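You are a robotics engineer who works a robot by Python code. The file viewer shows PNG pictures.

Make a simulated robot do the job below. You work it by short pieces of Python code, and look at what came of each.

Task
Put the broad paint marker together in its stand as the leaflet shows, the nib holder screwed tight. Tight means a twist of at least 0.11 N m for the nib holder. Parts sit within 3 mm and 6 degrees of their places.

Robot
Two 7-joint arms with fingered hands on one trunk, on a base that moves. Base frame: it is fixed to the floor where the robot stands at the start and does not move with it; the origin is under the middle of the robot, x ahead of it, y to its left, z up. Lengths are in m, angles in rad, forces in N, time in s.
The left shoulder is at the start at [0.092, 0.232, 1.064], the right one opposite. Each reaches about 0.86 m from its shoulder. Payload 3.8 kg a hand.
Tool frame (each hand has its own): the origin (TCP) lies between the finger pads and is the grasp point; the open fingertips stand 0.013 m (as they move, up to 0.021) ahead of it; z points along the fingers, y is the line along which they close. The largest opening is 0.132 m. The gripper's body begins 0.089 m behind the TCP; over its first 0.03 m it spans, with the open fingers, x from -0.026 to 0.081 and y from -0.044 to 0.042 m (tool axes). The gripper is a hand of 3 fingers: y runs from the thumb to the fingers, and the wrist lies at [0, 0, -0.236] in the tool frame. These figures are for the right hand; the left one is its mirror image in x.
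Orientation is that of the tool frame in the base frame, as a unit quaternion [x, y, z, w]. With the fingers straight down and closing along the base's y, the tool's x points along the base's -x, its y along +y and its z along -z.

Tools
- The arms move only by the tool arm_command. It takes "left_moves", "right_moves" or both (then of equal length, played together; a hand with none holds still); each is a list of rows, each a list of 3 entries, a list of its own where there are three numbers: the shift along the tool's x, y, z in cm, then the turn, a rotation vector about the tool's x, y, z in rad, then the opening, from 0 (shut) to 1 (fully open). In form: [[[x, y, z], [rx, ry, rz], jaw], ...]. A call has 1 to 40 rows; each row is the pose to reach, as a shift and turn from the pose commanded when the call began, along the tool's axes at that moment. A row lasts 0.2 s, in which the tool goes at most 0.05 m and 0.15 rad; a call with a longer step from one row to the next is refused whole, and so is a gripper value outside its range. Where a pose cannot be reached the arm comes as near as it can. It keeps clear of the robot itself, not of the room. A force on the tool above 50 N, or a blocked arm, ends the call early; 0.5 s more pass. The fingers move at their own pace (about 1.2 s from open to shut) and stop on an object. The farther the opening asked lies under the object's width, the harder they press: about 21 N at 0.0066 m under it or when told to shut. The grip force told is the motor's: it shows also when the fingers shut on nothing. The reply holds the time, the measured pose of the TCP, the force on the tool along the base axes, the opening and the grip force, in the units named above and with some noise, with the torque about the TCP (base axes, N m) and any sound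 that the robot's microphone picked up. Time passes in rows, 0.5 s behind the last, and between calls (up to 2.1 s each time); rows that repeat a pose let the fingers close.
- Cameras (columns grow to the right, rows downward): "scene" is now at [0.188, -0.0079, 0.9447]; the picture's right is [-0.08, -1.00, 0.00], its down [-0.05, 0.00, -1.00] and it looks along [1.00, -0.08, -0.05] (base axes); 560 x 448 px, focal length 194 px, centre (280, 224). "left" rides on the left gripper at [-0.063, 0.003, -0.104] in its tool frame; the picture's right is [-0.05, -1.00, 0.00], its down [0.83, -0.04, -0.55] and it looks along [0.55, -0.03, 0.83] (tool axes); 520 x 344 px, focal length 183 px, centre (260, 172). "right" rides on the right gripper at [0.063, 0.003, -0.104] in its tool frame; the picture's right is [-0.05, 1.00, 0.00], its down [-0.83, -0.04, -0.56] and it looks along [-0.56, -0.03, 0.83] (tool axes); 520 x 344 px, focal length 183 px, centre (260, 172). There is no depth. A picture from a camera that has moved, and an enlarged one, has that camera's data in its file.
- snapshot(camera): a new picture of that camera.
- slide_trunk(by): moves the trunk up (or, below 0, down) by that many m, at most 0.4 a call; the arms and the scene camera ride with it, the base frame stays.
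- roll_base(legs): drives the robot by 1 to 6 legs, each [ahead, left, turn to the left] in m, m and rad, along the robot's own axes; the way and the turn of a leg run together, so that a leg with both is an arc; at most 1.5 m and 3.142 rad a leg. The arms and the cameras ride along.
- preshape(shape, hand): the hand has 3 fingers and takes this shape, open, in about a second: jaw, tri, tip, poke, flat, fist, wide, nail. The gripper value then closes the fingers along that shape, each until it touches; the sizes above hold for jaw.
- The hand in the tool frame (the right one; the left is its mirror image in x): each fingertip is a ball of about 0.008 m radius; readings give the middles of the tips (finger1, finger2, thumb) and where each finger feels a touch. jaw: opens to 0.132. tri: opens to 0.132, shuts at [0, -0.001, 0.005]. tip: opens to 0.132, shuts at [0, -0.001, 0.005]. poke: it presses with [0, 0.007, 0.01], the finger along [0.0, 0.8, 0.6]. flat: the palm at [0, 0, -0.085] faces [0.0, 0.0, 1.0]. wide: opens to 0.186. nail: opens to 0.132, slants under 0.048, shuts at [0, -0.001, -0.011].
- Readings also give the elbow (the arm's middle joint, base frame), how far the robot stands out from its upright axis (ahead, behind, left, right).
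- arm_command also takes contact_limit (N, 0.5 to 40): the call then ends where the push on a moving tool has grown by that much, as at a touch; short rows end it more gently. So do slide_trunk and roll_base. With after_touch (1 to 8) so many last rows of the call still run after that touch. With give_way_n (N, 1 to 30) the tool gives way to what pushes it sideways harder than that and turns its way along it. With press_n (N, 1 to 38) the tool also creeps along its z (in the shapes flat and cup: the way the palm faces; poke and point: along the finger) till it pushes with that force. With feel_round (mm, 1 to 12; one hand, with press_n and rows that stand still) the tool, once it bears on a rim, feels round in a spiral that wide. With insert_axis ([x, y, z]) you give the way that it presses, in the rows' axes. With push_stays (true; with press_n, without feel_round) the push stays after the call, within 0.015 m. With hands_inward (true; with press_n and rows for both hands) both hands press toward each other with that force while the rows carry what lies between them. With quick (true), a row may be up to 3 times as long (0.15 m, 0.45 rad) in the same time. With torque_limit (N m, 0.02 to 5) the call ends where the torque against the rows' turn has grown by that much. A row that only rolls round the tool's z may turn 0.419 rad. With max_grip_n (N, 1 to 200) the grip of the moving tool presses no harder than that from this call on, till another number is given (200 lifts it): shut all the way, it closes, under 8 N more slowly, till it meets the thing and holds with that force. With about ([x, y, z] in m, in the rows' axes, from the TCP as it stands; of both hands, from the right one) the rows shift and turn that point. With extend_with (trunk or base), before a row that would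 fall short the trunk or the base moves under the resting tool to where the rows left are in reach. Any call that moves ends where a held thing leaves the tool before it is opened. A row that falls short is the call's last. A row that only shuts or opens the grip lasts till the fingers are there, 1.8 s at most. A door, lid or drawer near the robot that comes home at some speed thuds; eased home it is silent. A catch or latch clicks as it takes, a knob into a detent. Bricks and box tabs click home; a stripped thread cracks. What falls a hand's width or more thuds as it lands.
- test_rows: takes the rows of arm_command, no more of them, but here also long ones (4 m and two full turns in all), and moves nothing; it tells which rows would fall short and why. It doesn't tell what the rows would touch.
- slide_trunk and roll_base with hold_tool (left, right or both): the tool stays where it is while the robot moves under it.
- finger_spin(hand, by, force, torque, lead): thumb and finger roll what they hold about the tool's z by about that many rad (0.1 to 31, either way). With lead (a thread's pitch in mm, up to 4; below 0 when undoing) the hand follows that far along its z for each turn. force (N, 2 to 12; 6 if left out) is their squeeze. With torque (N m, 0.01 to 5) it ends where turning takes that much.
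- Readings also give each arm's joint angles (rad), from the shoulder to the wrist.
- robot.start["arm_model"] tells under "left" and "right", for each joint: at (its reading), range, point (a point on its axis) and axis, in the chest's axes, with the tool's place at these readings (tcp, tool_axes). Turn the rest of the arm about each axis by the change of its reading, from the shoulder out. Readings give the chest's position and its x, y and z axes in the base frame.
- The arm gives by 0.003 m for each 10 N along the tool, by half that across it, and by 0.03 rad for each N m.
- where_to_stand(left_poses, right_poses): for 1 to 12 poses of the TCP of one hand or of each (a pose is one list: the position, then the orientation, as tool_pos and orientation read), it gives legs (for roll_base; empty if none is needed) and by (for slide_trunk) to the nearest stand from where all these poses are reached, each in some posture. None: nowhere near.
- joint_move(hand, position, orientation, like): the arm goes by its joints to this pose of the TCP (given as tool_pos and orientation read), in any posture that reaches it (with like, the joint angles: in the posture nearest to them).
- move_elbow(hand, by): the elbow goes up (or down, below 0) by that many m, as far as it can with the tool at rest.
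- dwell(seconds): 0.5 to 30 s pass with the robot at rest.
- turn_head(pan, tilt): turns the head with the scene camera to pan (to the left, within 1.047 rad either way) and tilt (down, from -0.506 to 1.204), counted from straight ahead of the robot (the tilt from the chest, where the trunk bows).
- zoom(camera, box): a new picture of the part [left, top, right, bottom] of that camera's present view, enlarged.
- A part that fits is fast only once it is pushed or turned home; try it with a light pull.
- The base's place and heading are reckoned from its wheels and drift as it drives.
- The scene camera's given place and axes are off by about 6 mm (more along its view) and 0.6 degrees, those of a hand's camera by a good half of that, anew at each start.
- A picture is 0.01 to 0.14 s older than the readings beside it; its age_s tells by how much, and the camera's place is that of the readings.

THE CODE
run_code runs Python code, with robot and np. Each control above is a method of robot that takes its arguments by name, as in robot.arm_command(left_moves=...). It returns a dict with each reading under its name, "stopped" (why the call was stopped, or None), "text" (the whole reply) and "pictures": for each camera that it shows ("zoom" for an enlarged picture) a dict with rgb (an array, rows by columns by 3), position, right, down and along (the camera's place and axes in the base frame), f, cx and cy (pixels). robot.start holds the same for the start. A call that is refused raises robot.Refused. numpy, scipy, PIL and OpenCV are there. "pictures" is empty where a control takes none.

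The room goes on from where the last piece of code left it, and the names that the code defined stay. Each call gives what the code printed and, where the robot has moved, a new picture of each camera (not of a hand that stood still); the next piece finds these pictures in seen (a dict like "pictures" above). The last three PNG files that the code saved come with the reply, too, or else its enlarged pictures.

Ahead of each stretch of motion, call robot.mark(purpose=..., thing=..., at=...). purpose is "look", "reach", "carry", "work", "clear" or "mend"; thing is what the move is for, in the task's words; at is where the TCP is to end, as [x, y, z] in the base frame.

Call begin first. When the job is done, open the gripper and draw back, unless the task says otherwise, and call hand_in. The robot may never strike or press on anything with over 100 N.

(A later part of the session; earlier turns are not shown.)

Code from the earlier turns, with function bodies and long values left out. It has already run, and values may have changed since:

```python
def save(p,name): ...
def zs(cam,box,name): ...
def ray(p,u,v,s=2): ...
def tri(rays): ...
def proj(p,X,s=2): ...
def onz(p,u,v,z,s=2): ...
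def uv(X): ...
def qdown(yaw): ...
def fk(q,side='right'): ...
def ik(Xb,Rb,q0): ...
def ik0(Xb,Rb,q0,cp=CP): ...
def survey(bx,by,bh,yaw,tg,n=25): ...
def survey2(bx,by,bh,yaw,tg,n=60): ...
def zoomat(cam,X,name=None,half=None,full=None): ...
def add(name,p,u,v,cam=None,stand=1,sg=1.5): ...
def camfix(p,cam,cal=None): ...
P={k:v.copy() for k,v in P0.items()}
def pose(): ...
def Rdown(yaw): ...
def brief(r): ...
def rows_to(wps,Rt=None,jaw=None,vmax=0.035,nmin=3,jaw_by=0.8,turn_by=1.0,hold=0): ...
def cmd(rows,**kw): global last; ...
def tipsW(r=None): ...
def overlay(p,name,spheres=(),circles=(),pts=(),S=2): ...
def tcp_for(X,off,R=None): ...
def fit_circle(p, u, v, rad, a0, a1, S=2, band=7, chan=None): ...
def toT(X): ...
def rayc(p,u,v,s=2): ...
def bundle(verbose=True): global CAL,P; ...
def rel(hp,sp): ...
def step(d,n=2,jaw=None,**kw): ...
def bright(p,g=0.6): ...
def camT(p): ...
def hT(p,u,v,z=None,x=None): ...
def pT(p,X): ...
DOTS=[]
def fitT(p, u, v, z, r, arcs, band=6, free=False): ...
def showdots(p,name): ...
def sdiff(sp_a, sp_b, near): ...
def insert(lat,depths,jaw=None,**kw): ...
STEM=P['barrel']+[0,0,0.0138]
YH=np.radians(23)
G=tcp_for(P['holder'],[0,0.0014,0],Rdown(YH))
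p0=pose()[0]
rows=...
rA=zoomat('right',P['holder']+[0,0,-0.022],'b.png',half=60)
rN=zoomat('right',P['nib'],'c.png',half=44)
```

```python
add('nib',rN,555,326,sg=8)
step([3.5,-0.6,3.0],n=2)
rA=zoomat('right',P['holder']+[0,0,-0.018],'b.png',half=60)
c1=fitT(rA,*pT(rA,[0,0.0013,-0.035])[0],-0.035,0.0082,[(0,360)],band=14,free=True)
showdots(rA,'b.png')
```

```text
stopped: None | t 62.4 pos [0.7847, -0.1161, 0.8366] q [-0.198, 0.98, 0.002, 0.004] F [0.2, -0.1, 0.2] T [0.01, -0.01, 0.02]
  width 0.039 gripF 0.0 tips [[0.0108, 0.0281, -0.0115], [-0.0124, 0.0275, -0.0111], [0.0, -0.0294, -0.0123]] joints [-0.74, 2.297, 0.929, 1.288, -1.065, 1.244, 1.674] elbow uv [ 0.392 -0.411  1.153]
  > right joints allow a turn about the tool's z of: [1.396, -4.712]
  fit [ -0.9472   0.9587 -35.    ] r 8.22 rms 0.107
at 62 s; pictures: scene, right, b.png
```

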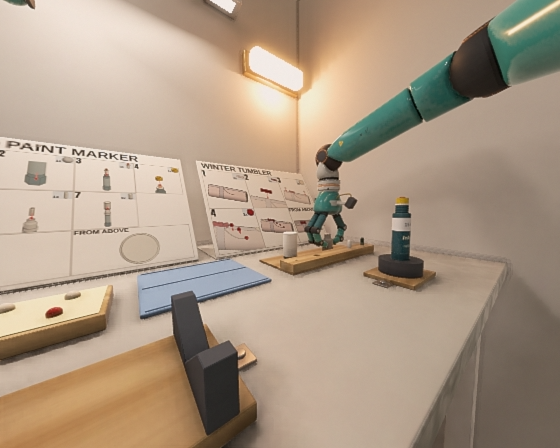

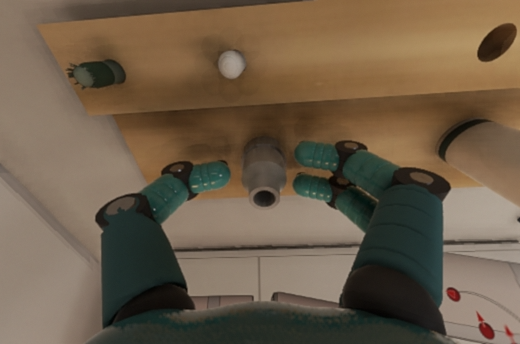

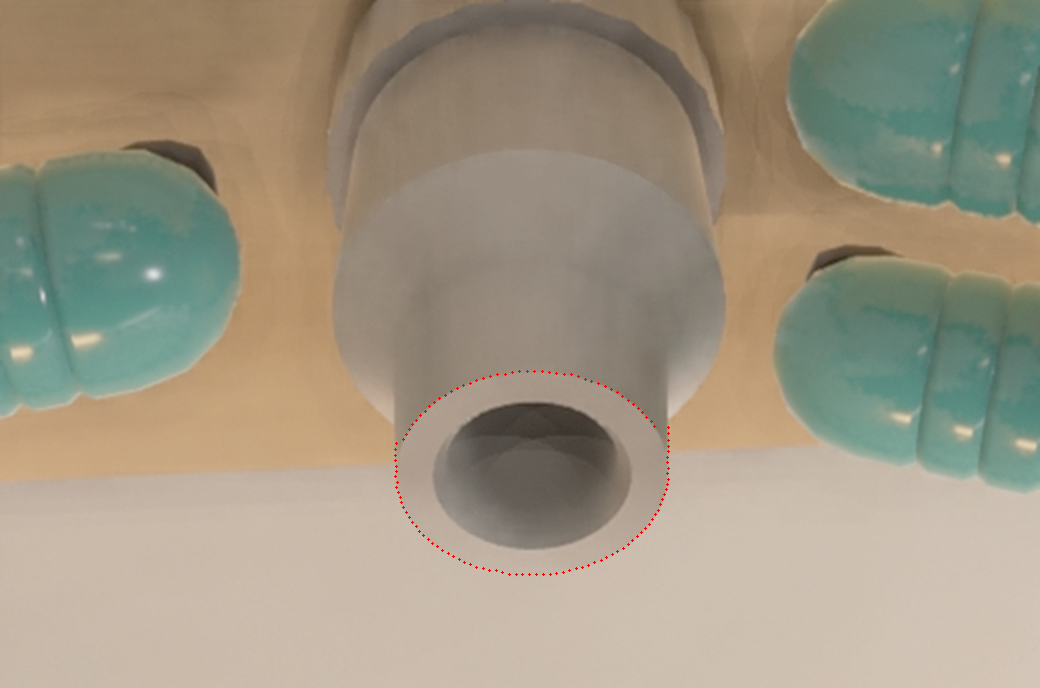

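```python
d_=[-0.04,-0.02,0.0]
cmd([[d_,[0,0,0],0.034/0.132],[d_,[0,0,0],0.0]],max_grip_n=7)
rA=zoomat('right',P['holder']+[0,0,-0.018],'b.png',half=60)
sA=zoomat('scene',P['holder']+[0,0,-0.01],'a.png')
c1=fitT(rA,*pT(rA,[0,0.0013,-0.035])[0],-0.035,0.0082,[(0,360)],band=14,free=True)
showdots(rA,'b.png')
```

```text
stopped: None | t 64.6 pos [0.7843, -0.1161, 0.8372] q [-0.198, 0.98, 0.002, 0.004] F [-0.3, -0.3, 0.2] T [0.01, 0.01, 0.0]
  width 0.0177 gripF 5.2 tips [[0.0122, 0.016, -0.0102], [-0.0124, 0.0171, -0.0108], [0.0005, -0.0199, -0.0117]] joints [-0.737, 2.293, 0.929, 1.288, -1.065, 1.248, 1.672] elbow uv [ 0.391 -0.408  1.151]
  > right_touch: [[0.008, 0.0103, -0.0078], [-0.0083, 0.0113, -0.0104], [0.0, -0.0139, -0.0117]]
  > right joints allow a turn about the tool's z of: [1.396, -4.712]
  fit [ -0.0526   0.9619 -35.    ] r 7.12 rms 0.477
at 65 s; pictures: scene, right, a.png, b.png
```

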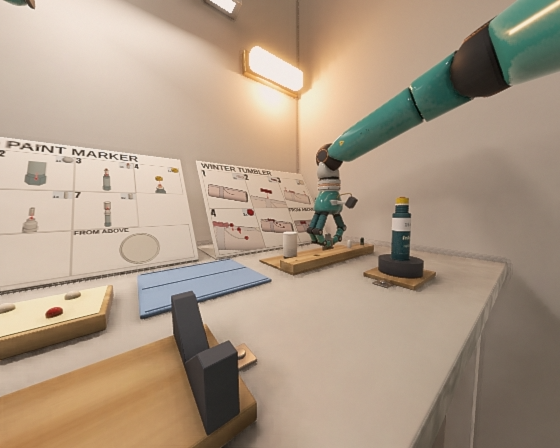

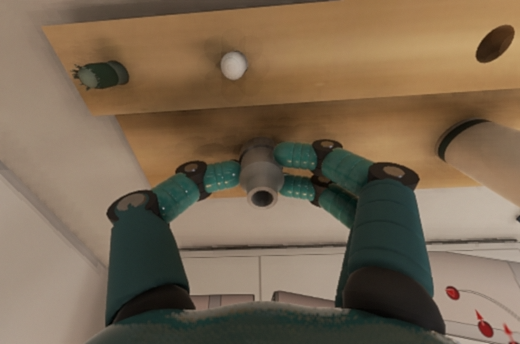

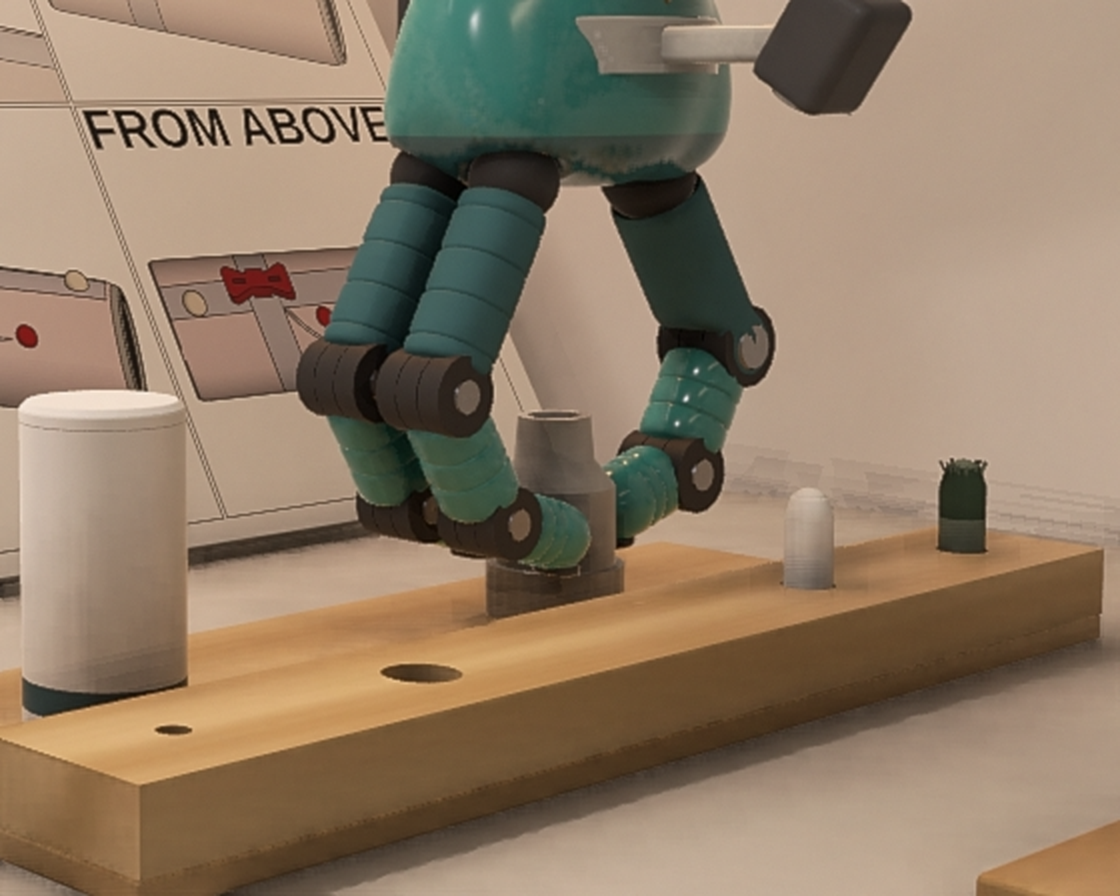

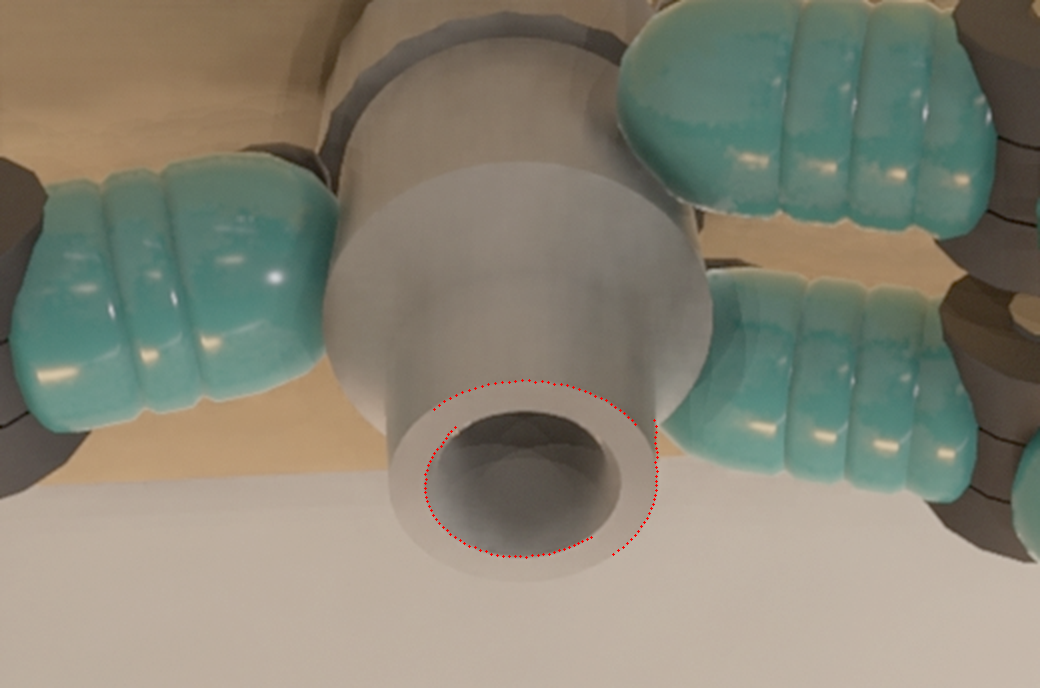

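```python
G=tcp_for(STEM+[0,0,0.005],[0,-0.0003,0.012],Rdown(YH));print(G)
robot.mark(purpose='carry',thing='nib holder of the paint marker',at=[float(x) for x in G])
p0=pose()[0]
rows=rows_to([p0+[0,0,0.03],p0+[-0.006,-0.001,0.06],[0.69,-0.135,0.975],G+[0.015,0.003,0.011],G],Rdown(YH),vmax=0.03)
print(len(rows),robot.test_rows(right_moves=rows)['text'])
cmd(rows)
rA=zoomat('right',STEM+[0,0,0.018],'b.png',half=75)
sA=zoomat('scene',P['barrel']+[0,0,0.025],'a.png')
overlay(bright(rA,0.6),'b.png')
```

```text
[ 0.5811 -0.1503  0.9768]
15 every row is in reach
right fingertips at the last pose, as now bent (base frame): [[0.565, -0.143, 0.987], [0.586, -0.131, 0.988], [0.59, -0.17, 0.989]]
stopped: None | t 68.1 pos [0.5812, -0.1503, 0.9777] q [-0.198, 0.98, 0.001, 0.0] F [-0.5, -0.7, 0.8] T [-0.04, 0.02, 0.01]
  width 0.0171 gripF 7.1 tips [[0.0122, 0.016, -0.0102], [-0.0111, 0.0161, -0.0107], [0.0005, -0.0199, -0.0117]] joints [-0.23, 1.688, 1.237, 2.046, -1.208, 1.946, 2.143] elbow uv [ 0.24  -0.486  1.092]
  > right_touch: [[0.008, 0.0089, -0.0071], [-0.0076, 0.0111, -0.0092], [-0.0011, -0.0121, -0.011]]
  > right joints allow a turn about the tool's z of: [0.873, -5.061]
at 68 s; pictures: scene, right, a.png, b.png
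```

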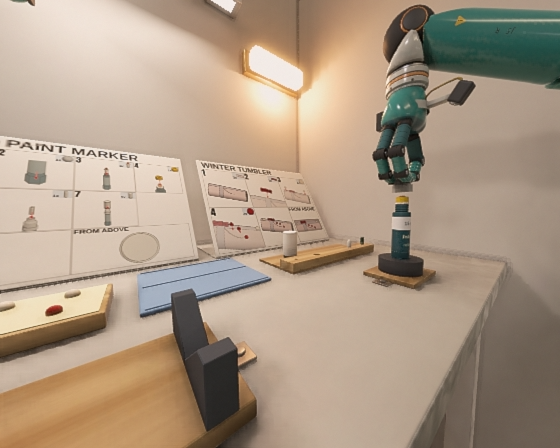

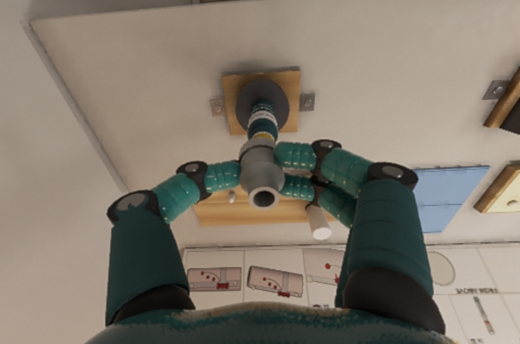

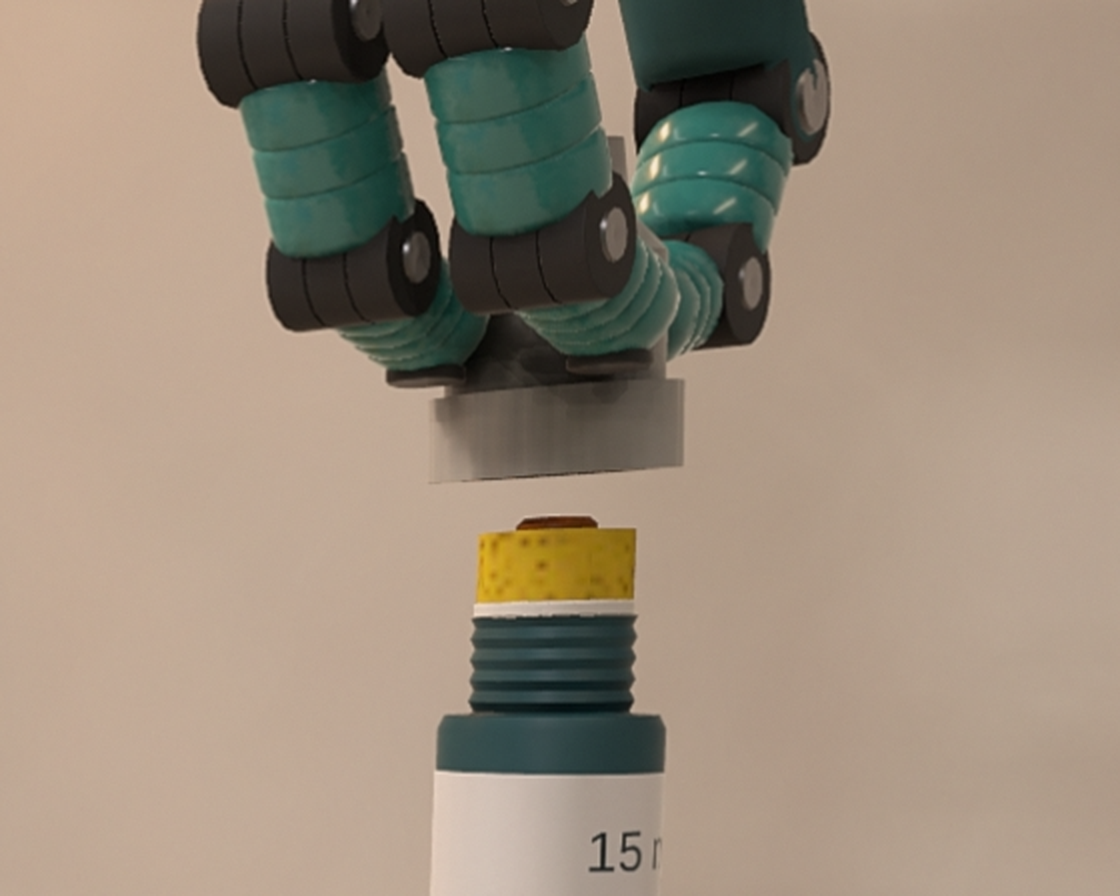

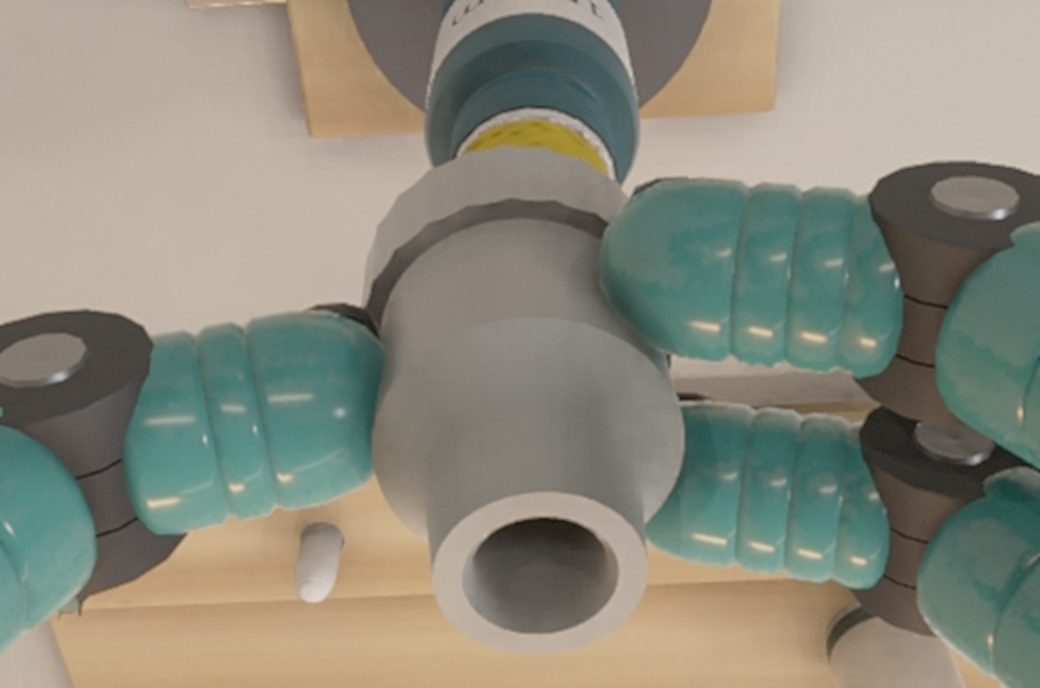

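```python
sd_,up_,sv=sdiff((556.5,474.5),(557.5,531),P['barrel'])
sdiff((556.5,474.5),(553.5,617),P['barrel'])
sdiff((429,484),(684,465),P['barrel'])
sdiff((556.5,474.5),(558.5,389),P['barrel'])
sdiff((684,465),(624,138),P['barrel'])
zb=0.0125
c1=fitT(rA,540,568,zb-0.047,0.0082,[(0,360)],free=True)
c3=fitT(rA,519,330,zb-0.012,0.0135,[(-60,35)])
c4=fitT(rA,516,275,zb,0.0159,[(-85,40)])
cf=fitT(rA,534,180,zb+0.0183,0.0101,[(-60,80)])
cl=fitT(rA,531,110,zb+0.0425,0.0140,[(-75,75)])
showdots(rA,'b.png')
print(pose()[1].inv().apply([0,0,-1]))
```

```text
scene: side 0.38 up -8.04  side dir in tool [ 0.929 -0.37  -0.001]
  scene: side 0.28 up -20.30  side dir in tool [ 0.929 -0.37  -0.001]
  scene: side 30.88 up 1.00  side dir in tool [ 0.929 -0.37  -0.001]
  scene: side -0.14 up 12.09  side dir in tool [ 0.929 -0.37  -0.001]
  scene: side -8.53 up 45.80  side dir in tool [ 0.929 -0.37  -0.001]
  fit [ -1.536    0.6799 -34.5   ] r 8.24 rms 0.148
  fit [ 0.0895 -1.3815  0.5   ] r 13.5 rms 0.24
  fit [-2.1083 -1.2935 12.5   ] r 15.9 rms 0.327
  fit [ 0.2895  0.5661 30.8   ] r 10.1 rms 0.099
  fit [-0.15    0.6388 55.    ] r 14.0 rms 0.159
[ 0.0004 -0.002   1.    ]
at 68 s; pictures: b.png
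```

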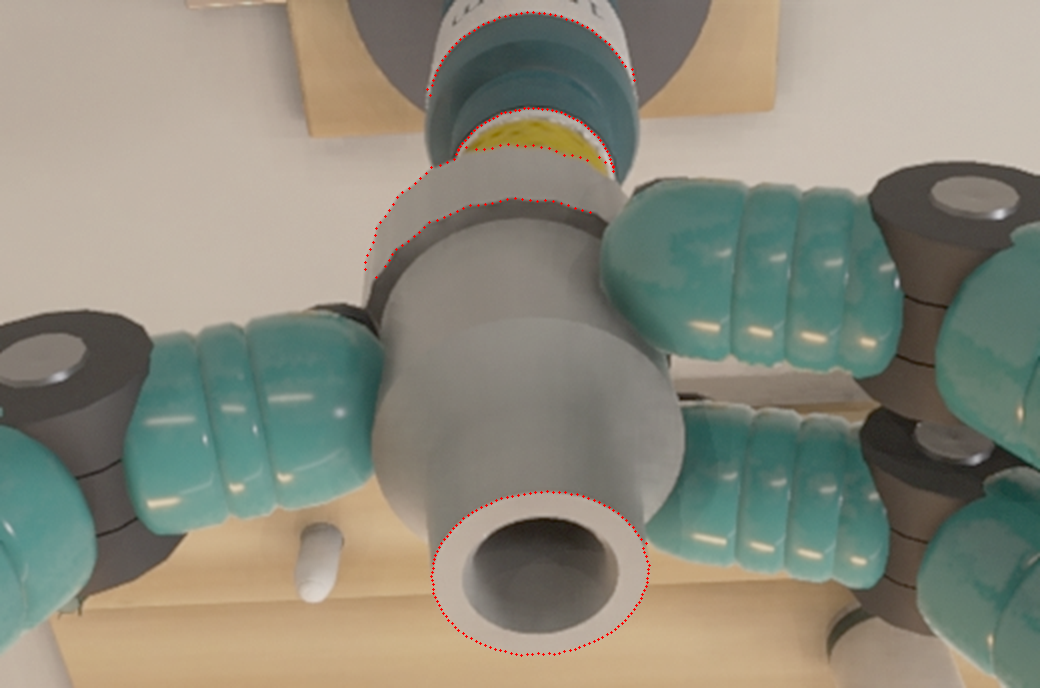

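```python
c4=fitT(rA,516,275,zb,0.0154,[(-85,40)]);DOTS.clear()
dy=(cf-c4)[1]*1000;dx=(0.33+0.37*dy)/0.929;print(dx,dy)
tx=-0.014;ty=(c1[1]-c4[1])/0.047;print(ty)
cmd([[[dx/20,dy/20,0.3],[-ty/2,tx/2,0],0.0],[[dx/10,dy/10,0.6],[-ty,tx,0],0.0]],about=[float(c4[0]),float(c4[1]),zb])
rA=zoomat('right',STEM+[0,0,0.012],'b.png',half=75)
sA=zoomat('scene',P['barrel']+[0,0,0.025],'a.png')
overlay(bright(rA,0.6),'b.png')
```

```text
fit [-1.6259 -1.5476 12.5   ] r 15.4 rms 0.234
1.1970554073456665 2.1136877660111466
0.04739334879809498
stopped: None | t 69.0 pos [0.5795, -0.1509, 0.9718] q [-0.197, 0.98, 0.023, 0.0] F [0.3, -0.4, -0.2] T [0.0, -0.04, -0.03]
  width 0.0171 gripF 7.3 tips [[0.0122, 0.016, -0.0102], [-0.0111, 0.0161, -0.0107], [0.0005, -0.0199, -0.0117]] joints [-0.229, 1.655, 1.229, 2.049, -1.197, 1.923, 2.128] elbow uv [ 0.232 -0.485  1.087]
  > right_touch: [[0.0081, 0.0098, -0.0075], [-0.0073, 0.0109, -0.0091], [-0.0003, -0.0136, -0.0109]]
  > right joints allow a turn about the tool's z of: [0.873, -5.061]
at 69 s; pictures: scene, right, a.png, b.png
```

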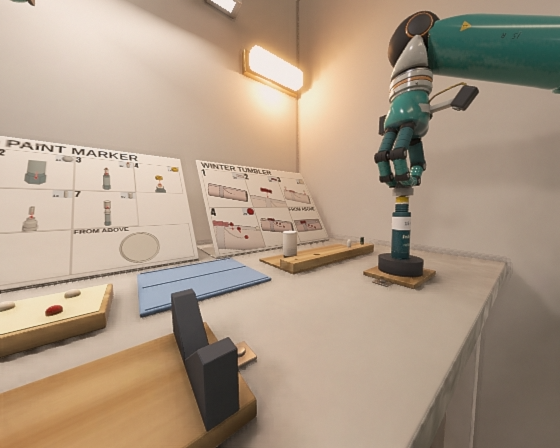

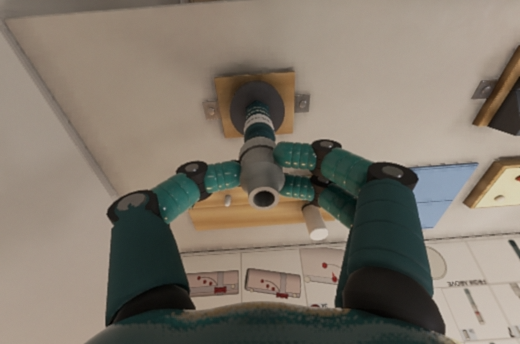

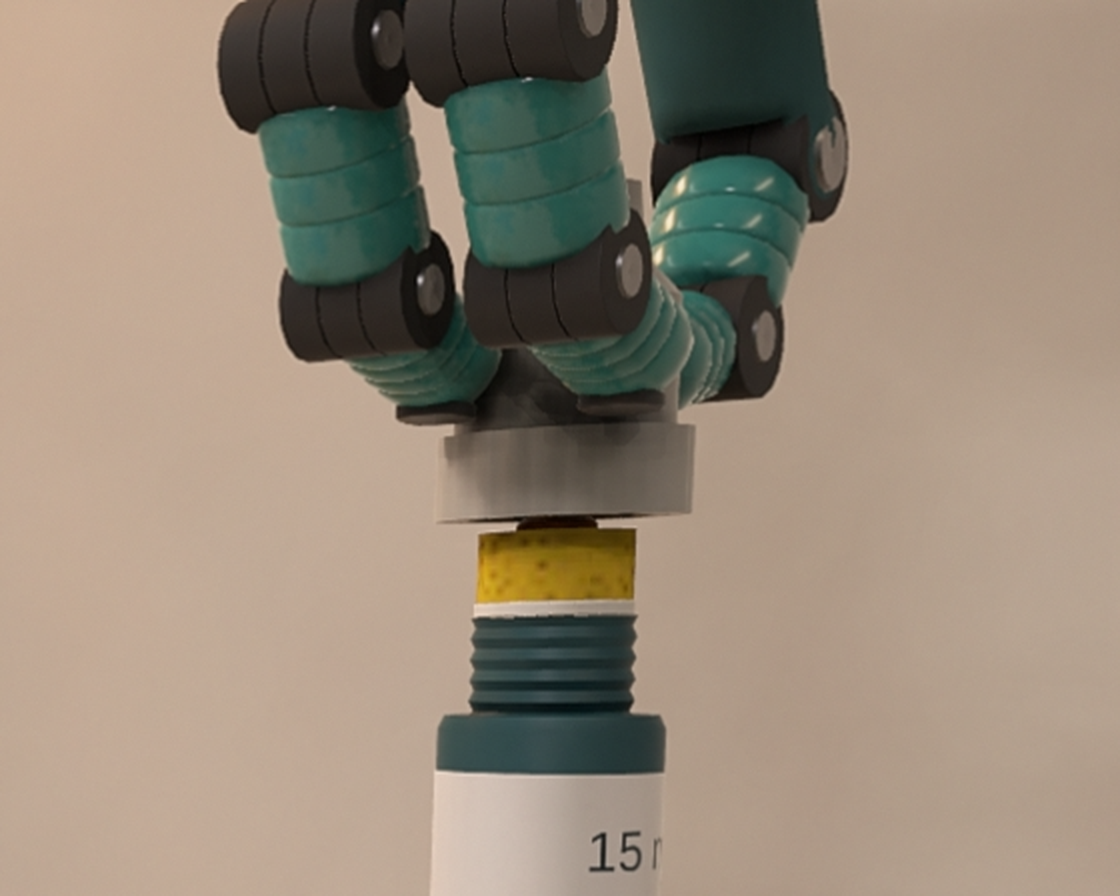

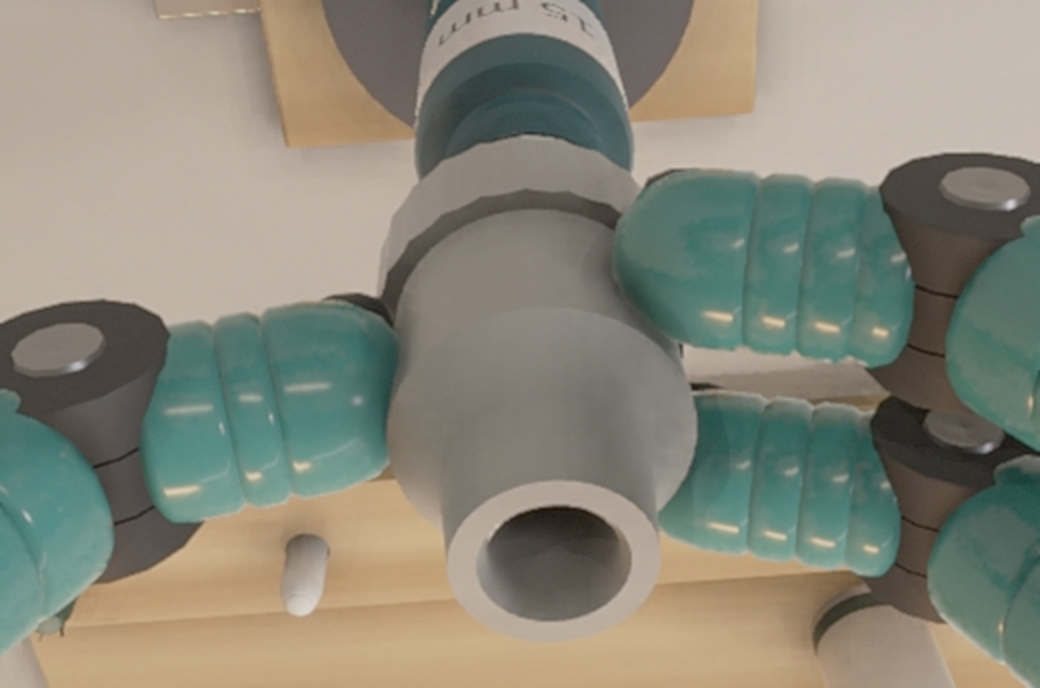

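```python
sd_,up_,sv=sdiff((564.5,518),(557.5,531),P['barrel'])
sdiff((564.5,518),(553.5,617),P['barrel'])
c1=fitT(rA,553,556,zb-0.047,0.0082,[(0,360)],free=True)
c4=fitT(rA,529,265,zb,0.0154,[(-85,40)])
cl=fitT(rA,524,133,zb+0.0363,0.0140,[(-75,75)])
dn=pose()[1].inv().apply([0,0,-1]);clb=cl-dn*0.0363
dy=(clb-c4)[1]*1000;print(dn,(clb-c4)*1000,'dx',(sd_-sv[1]*dy)/sv[0],'axis',(c4-c1)/0.047)
showdots(rA,'b.png')
```

```text
scene: side -0.79 up -1.81  side dir in tool [ 0.928 -0.371 -0.025]
  scene: side -0.89 up -14.07  side dir in tool [ 0.928 -0.371 -0.025]
  fit [ -1.5236   0.6835 -34.5   ] r 8.24 rms 0.149
  fit [-1.6202 -1.6381 12.5   ] r 15.4 rms 0.189
  fit [-1.6057 -2.2892 48.8   ] r 14.0 rms 0.152
[ 0.0091 -0.0451  0.9989] [-0.3145  0.9858  0.0384] dx -0.45636229175537835 axis [-0.0021 -0.0494  1.    ]
at 69 s; pictures: b.png
```

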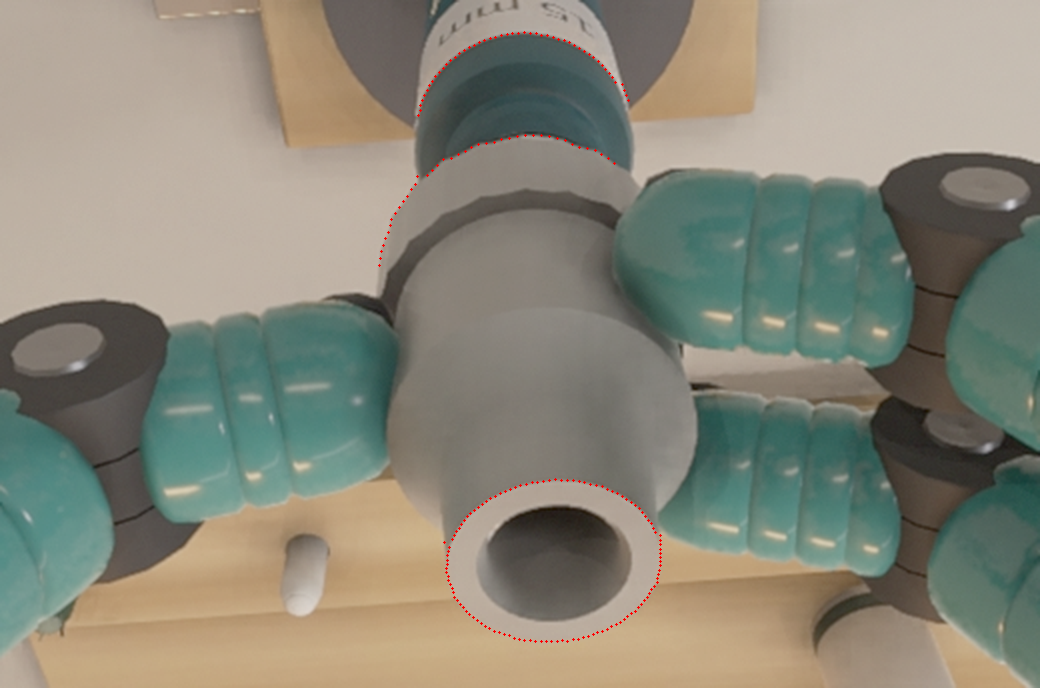

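```python
robot.mark(purpose='work',thing='nib holder of the paint marker',at=[0.58,-0.15,0.945])
insert([-0.5,1.0],[0.4,1.5,3,6,9,12,14,16,18,20,22,24,26],contact_limit=3)
rA=zoomat('right',STEM+[0,0,0.0],'b.png',half=75)
sA=zoomat('scene',P['barrel']+[0,0,0.025],'a.png')
overlay(bright(rA,0.6),'b.png')
```

```text
stopped: stopped in row 12 (right hand): the force on the tool changed by as much as was asked; the commanded pose now lies on the row's line, as far along as the tool got | t 71.8 pos [0.5801, -0.1492, 0.9525] q [-0.197, 0.98, 0.023, 0.0] F [-0.2, 0.0, 0.6] T [0.01, -0.01, 0.0]
  width 0.0177 gripF 7.0 tips [[0.0123, 0.0147, -0.011], [-0.0111, 0.0161, -0.0107], [0.0005, -0.0199, -0.0117]] joints [-0.241, 1.632, 1.189, 2.084, -1.227, 1.88, 2.124] elbow uv [ 0.23  -0.489  1.08 ]
  > right_touch: [[0.0066, 0.0095, -0.0062], [-0.0069, 0.0108, -0.0063], [0.0001, -0.0134, -0.0116]]
  > right joints allow a turn about the tool's z of: [0.873, -5.061]
  > stopped in row 12 (right hand): the force on the tool changed by as much as was asked; the commanded pose now lies on the row's line, as far along as the tool got
at 72 s; pictures: scene, right, a.png, b.png
```

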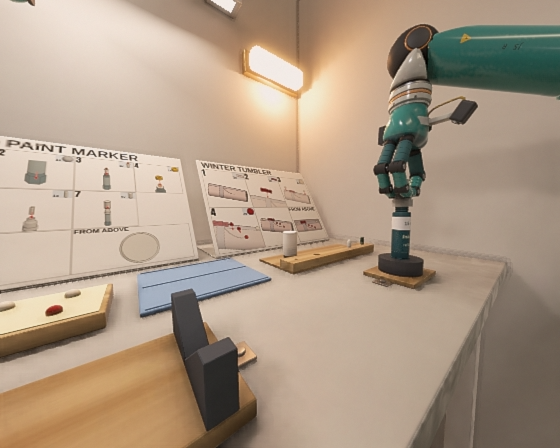

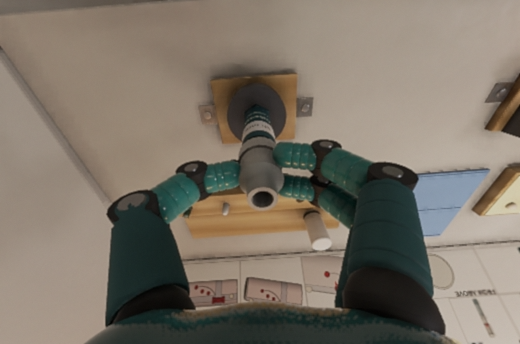

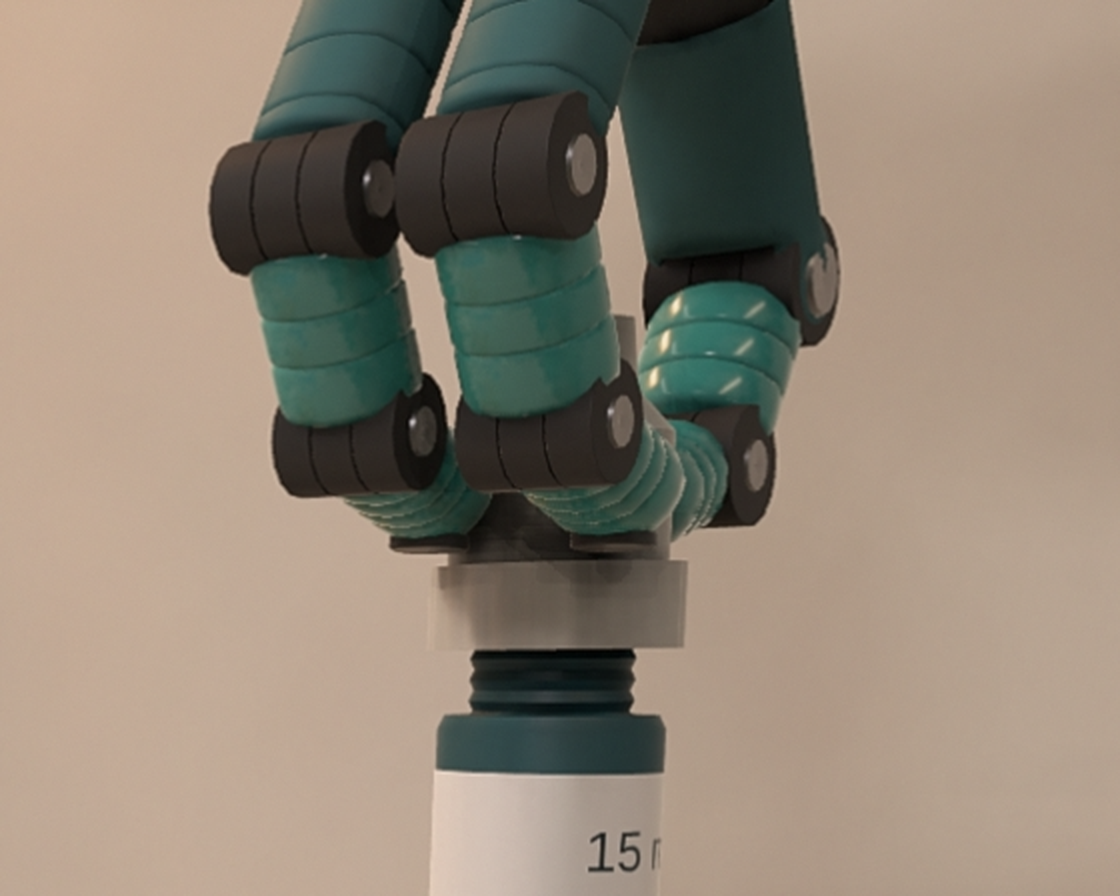

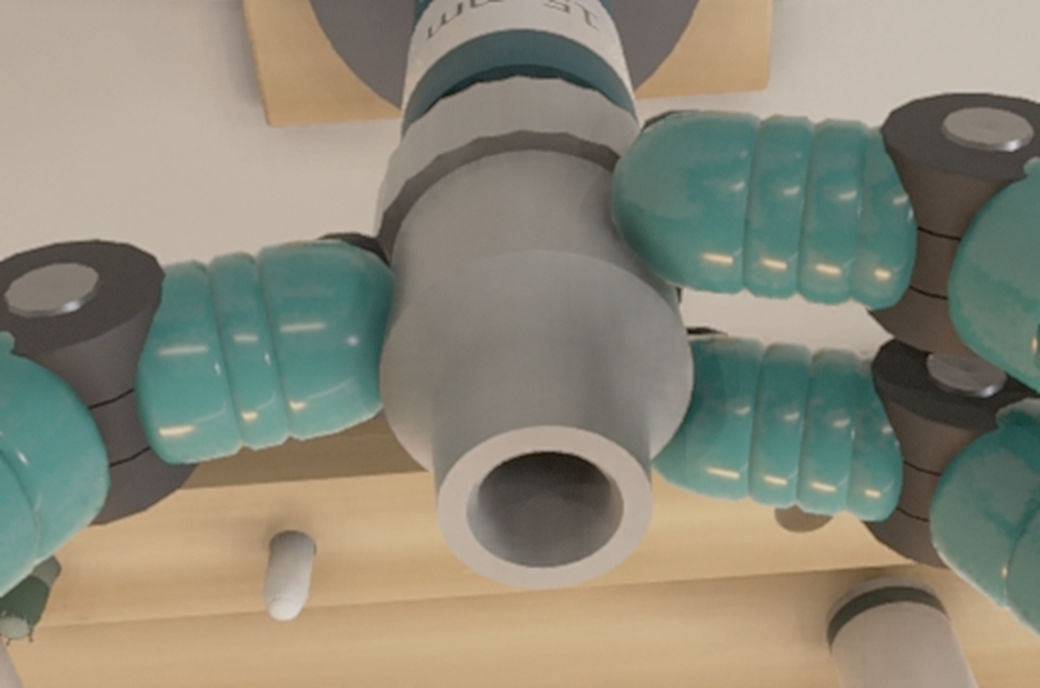

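```python
rv=(pose()[1].inv()*Rdown(YH)).as_rotvec();print(rv)
rv=[float(x) for x in rv]
cmd([[[0,0,0],[0,0,0],0.028/0.132],[[-0.03,-0.08,0],rv,0.028/0.132]],about=[0,-0.0005,-0.011])
rA=zoomat('right',STEM+[0,0,0.0],'b.png',half=75)
sA=zoomat('scene',P['barrel']+[0,0,0.025],'a.png')
overlay(bright(rA,0.6),'b.png')
```

```text
[ 0.0451  0.0092 -0.0047]
stopped: None | t 73.4 pos [0.5801, -0.1514, 0.9526] q [-0.204, 0.979, 0.002, 0.002] F [0.0, 0.0, -0.6] T [-0.02, 0.02, 0.03]
  width 0.0272 gripF 0.1 tips [[0.0127, 0.0223, -0.0094], [-0.0124, 0.0228, -0.0111], [-0.0002, -0.0237, -0.0118]] joints [-0.243, 1.648, 1.189, 2.1, -1.251, 1.892, 2.131] elbow uv [ 0.233 -0.489  1.084]
  > right joints allow a turn about the tool's z of: [0.873, -5.061]
at 73 s; pictures: scene, right, a.png, b.png
```

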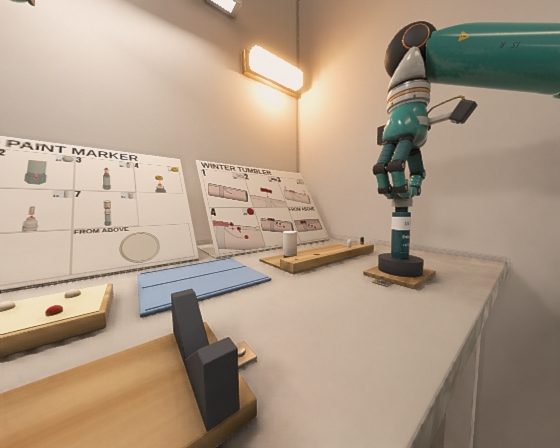

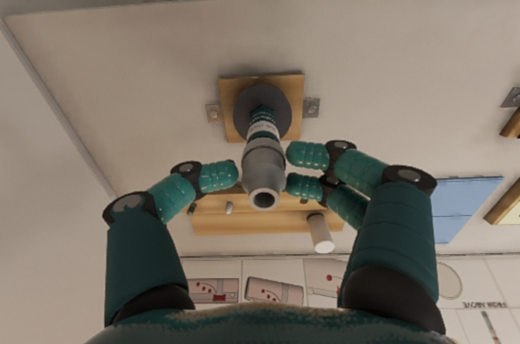

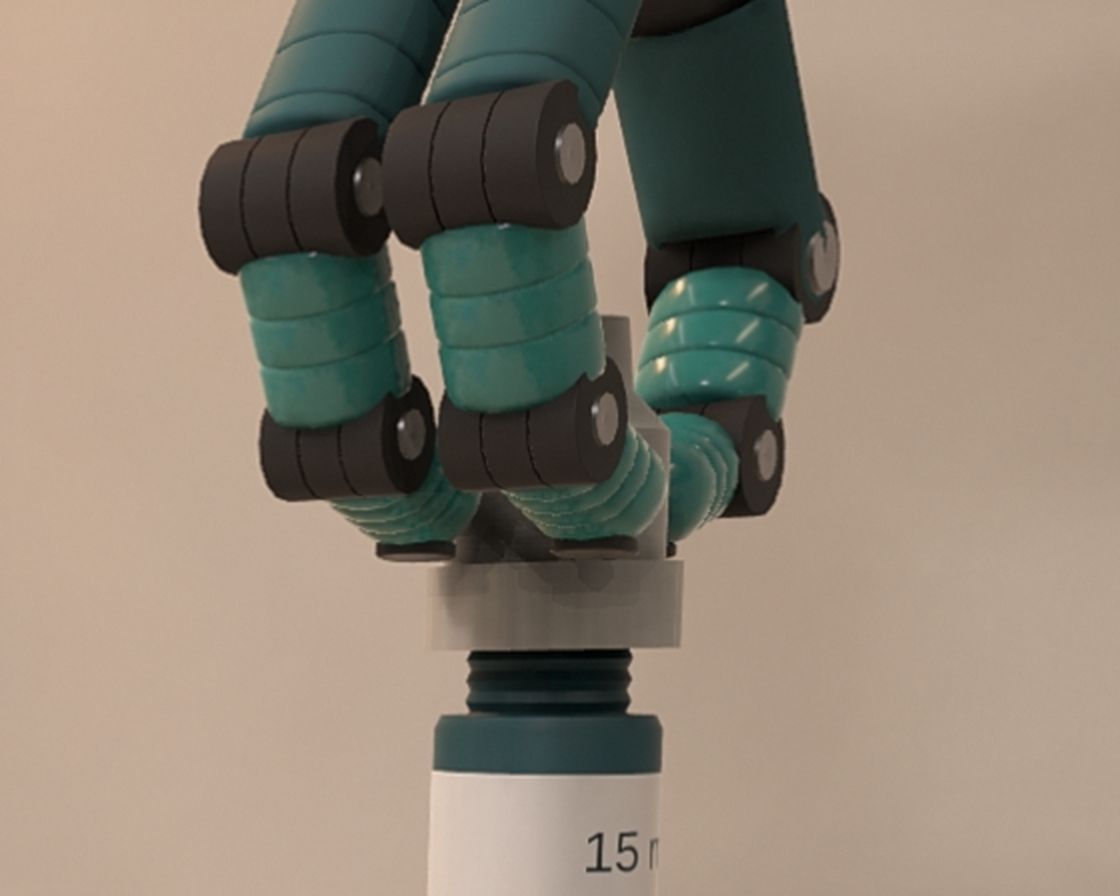

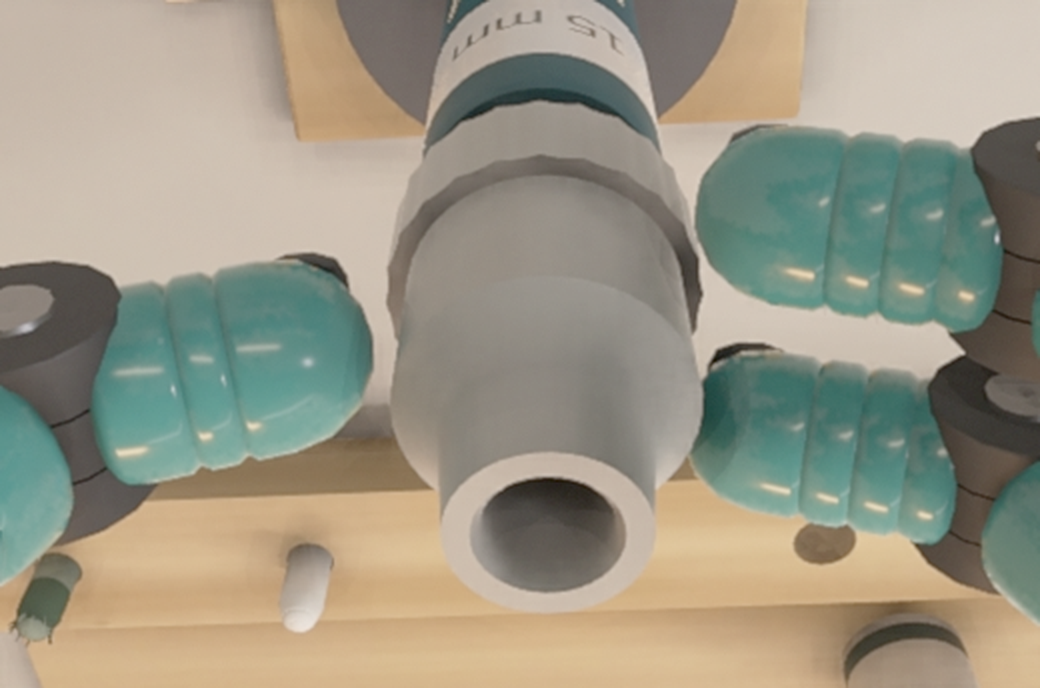

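```python
c1=fitT(rA,548,528,-0.0352,0.0082,[(0,360)],free=True)
c4=fitT(rA,545,292,-0.0002,0.0154,[(-100,100)]);DOTS.clear()
robot.mark(purpose='work',thing='nib holder of the paint marker',at=[0.58,-0.151,0.944])
last=robot.finger_spin(hand='right',by=6.28,force=7,torque=0.15,lead=2.8);brief(last)
rA=zoomat('right',STEM+[0,0,0.0],'b.png',half=75)
sA=zoomat('scene',P['barrel']+[0,0,0.025],'a.png')
```

```text
fit [ -1.6901   0.7508 -35.2   ] r 8.19 rms 0.036
  fit [-2.1034  0.7347 -0.2   ] r 15.4 rms 0.108
stopped: None | t 100.0 pos [0.5809, -0.152, 0.9493] q [-0.204, 0.979, 0.0, 0.0] F [0.2, -0.3, 0.7] T [0.0, -0.05, 0.0]
  width 0.0265 gripF 0.1 tips [[0.0127, 0.0223, -0.0094], [-0.0124, 0.0228, -0.0111], [-0.0002, -0.0237, -0.0118]] joints [0.019, 1.607, 0.995, 2.107, -1.272, 1.977, 2.159] elbow uv [ 0.242 -0.49   1.058]
  > right_mean force: [0.15, 0.11, -0.02]
  > fingers rolled: 6.283
  > strokes: 3
at 100 s; pictures: scene, b.png, a.png
```

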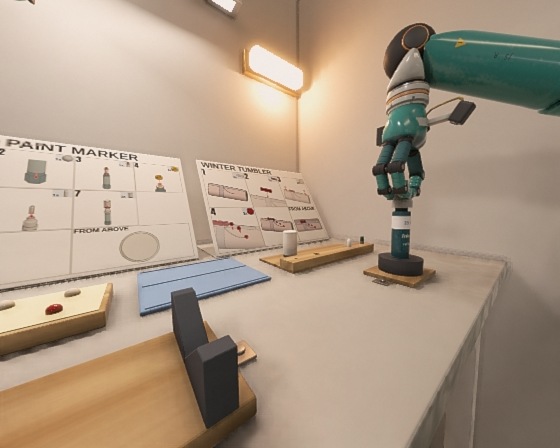

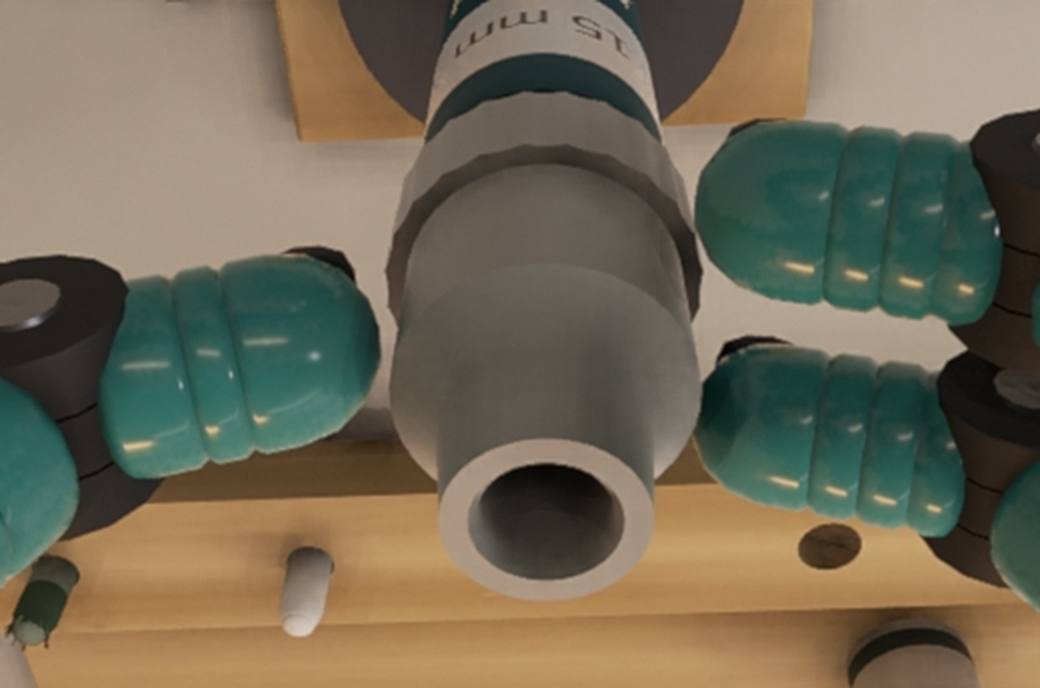

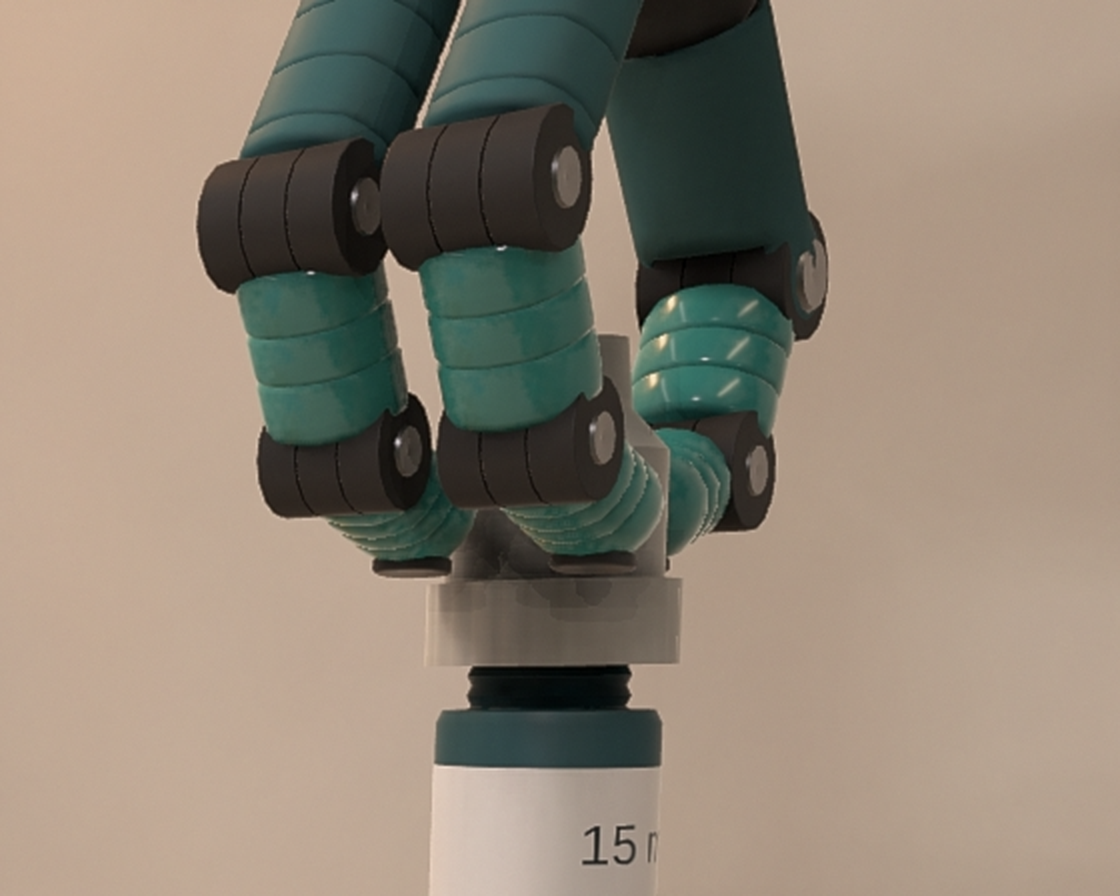

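```python
last=robot.finger_spin(hand='right',by=17,force=8,torque=0.16,lead=3.0);brief(last)
rA=zoomat('right',STEM+[0,0,0.0],'b.png',half=75)
sA=zoomat('scene',P['barrel']+[0,0,0.025],'a.png')
```

```text
stopped: the twist at the wrist rose to the torque asked for | t 162.4 pos [0.5804, -0.1513, 0.943] q [-0.4, 0.916, 0.003, -0.002] F [-0.6, -0.3, 0.1] T [-0.01, 0.02, 0.03]
  width 0.0277 gripF 0.0 tips [[0.0117, 0.0225, -0.0111], [-0.0115, 0.0221, -0.0098], [-0.0002, -0.0237, -0.0118]] joints [0.065, 1.59, 0.946, 2.11, -1.286, 1.986, 1.749] elbow uv [ 0.245 -0.492  1.054]
  > right_mean force: [-0.16, 0.03, -0.03]
  > fingers rolled: 13.23
  > strokes: 7
  > stopped: the twist at the wrist rose to the torque asked for
at 162 s; pictures: scene, right, b.png, a.png
```

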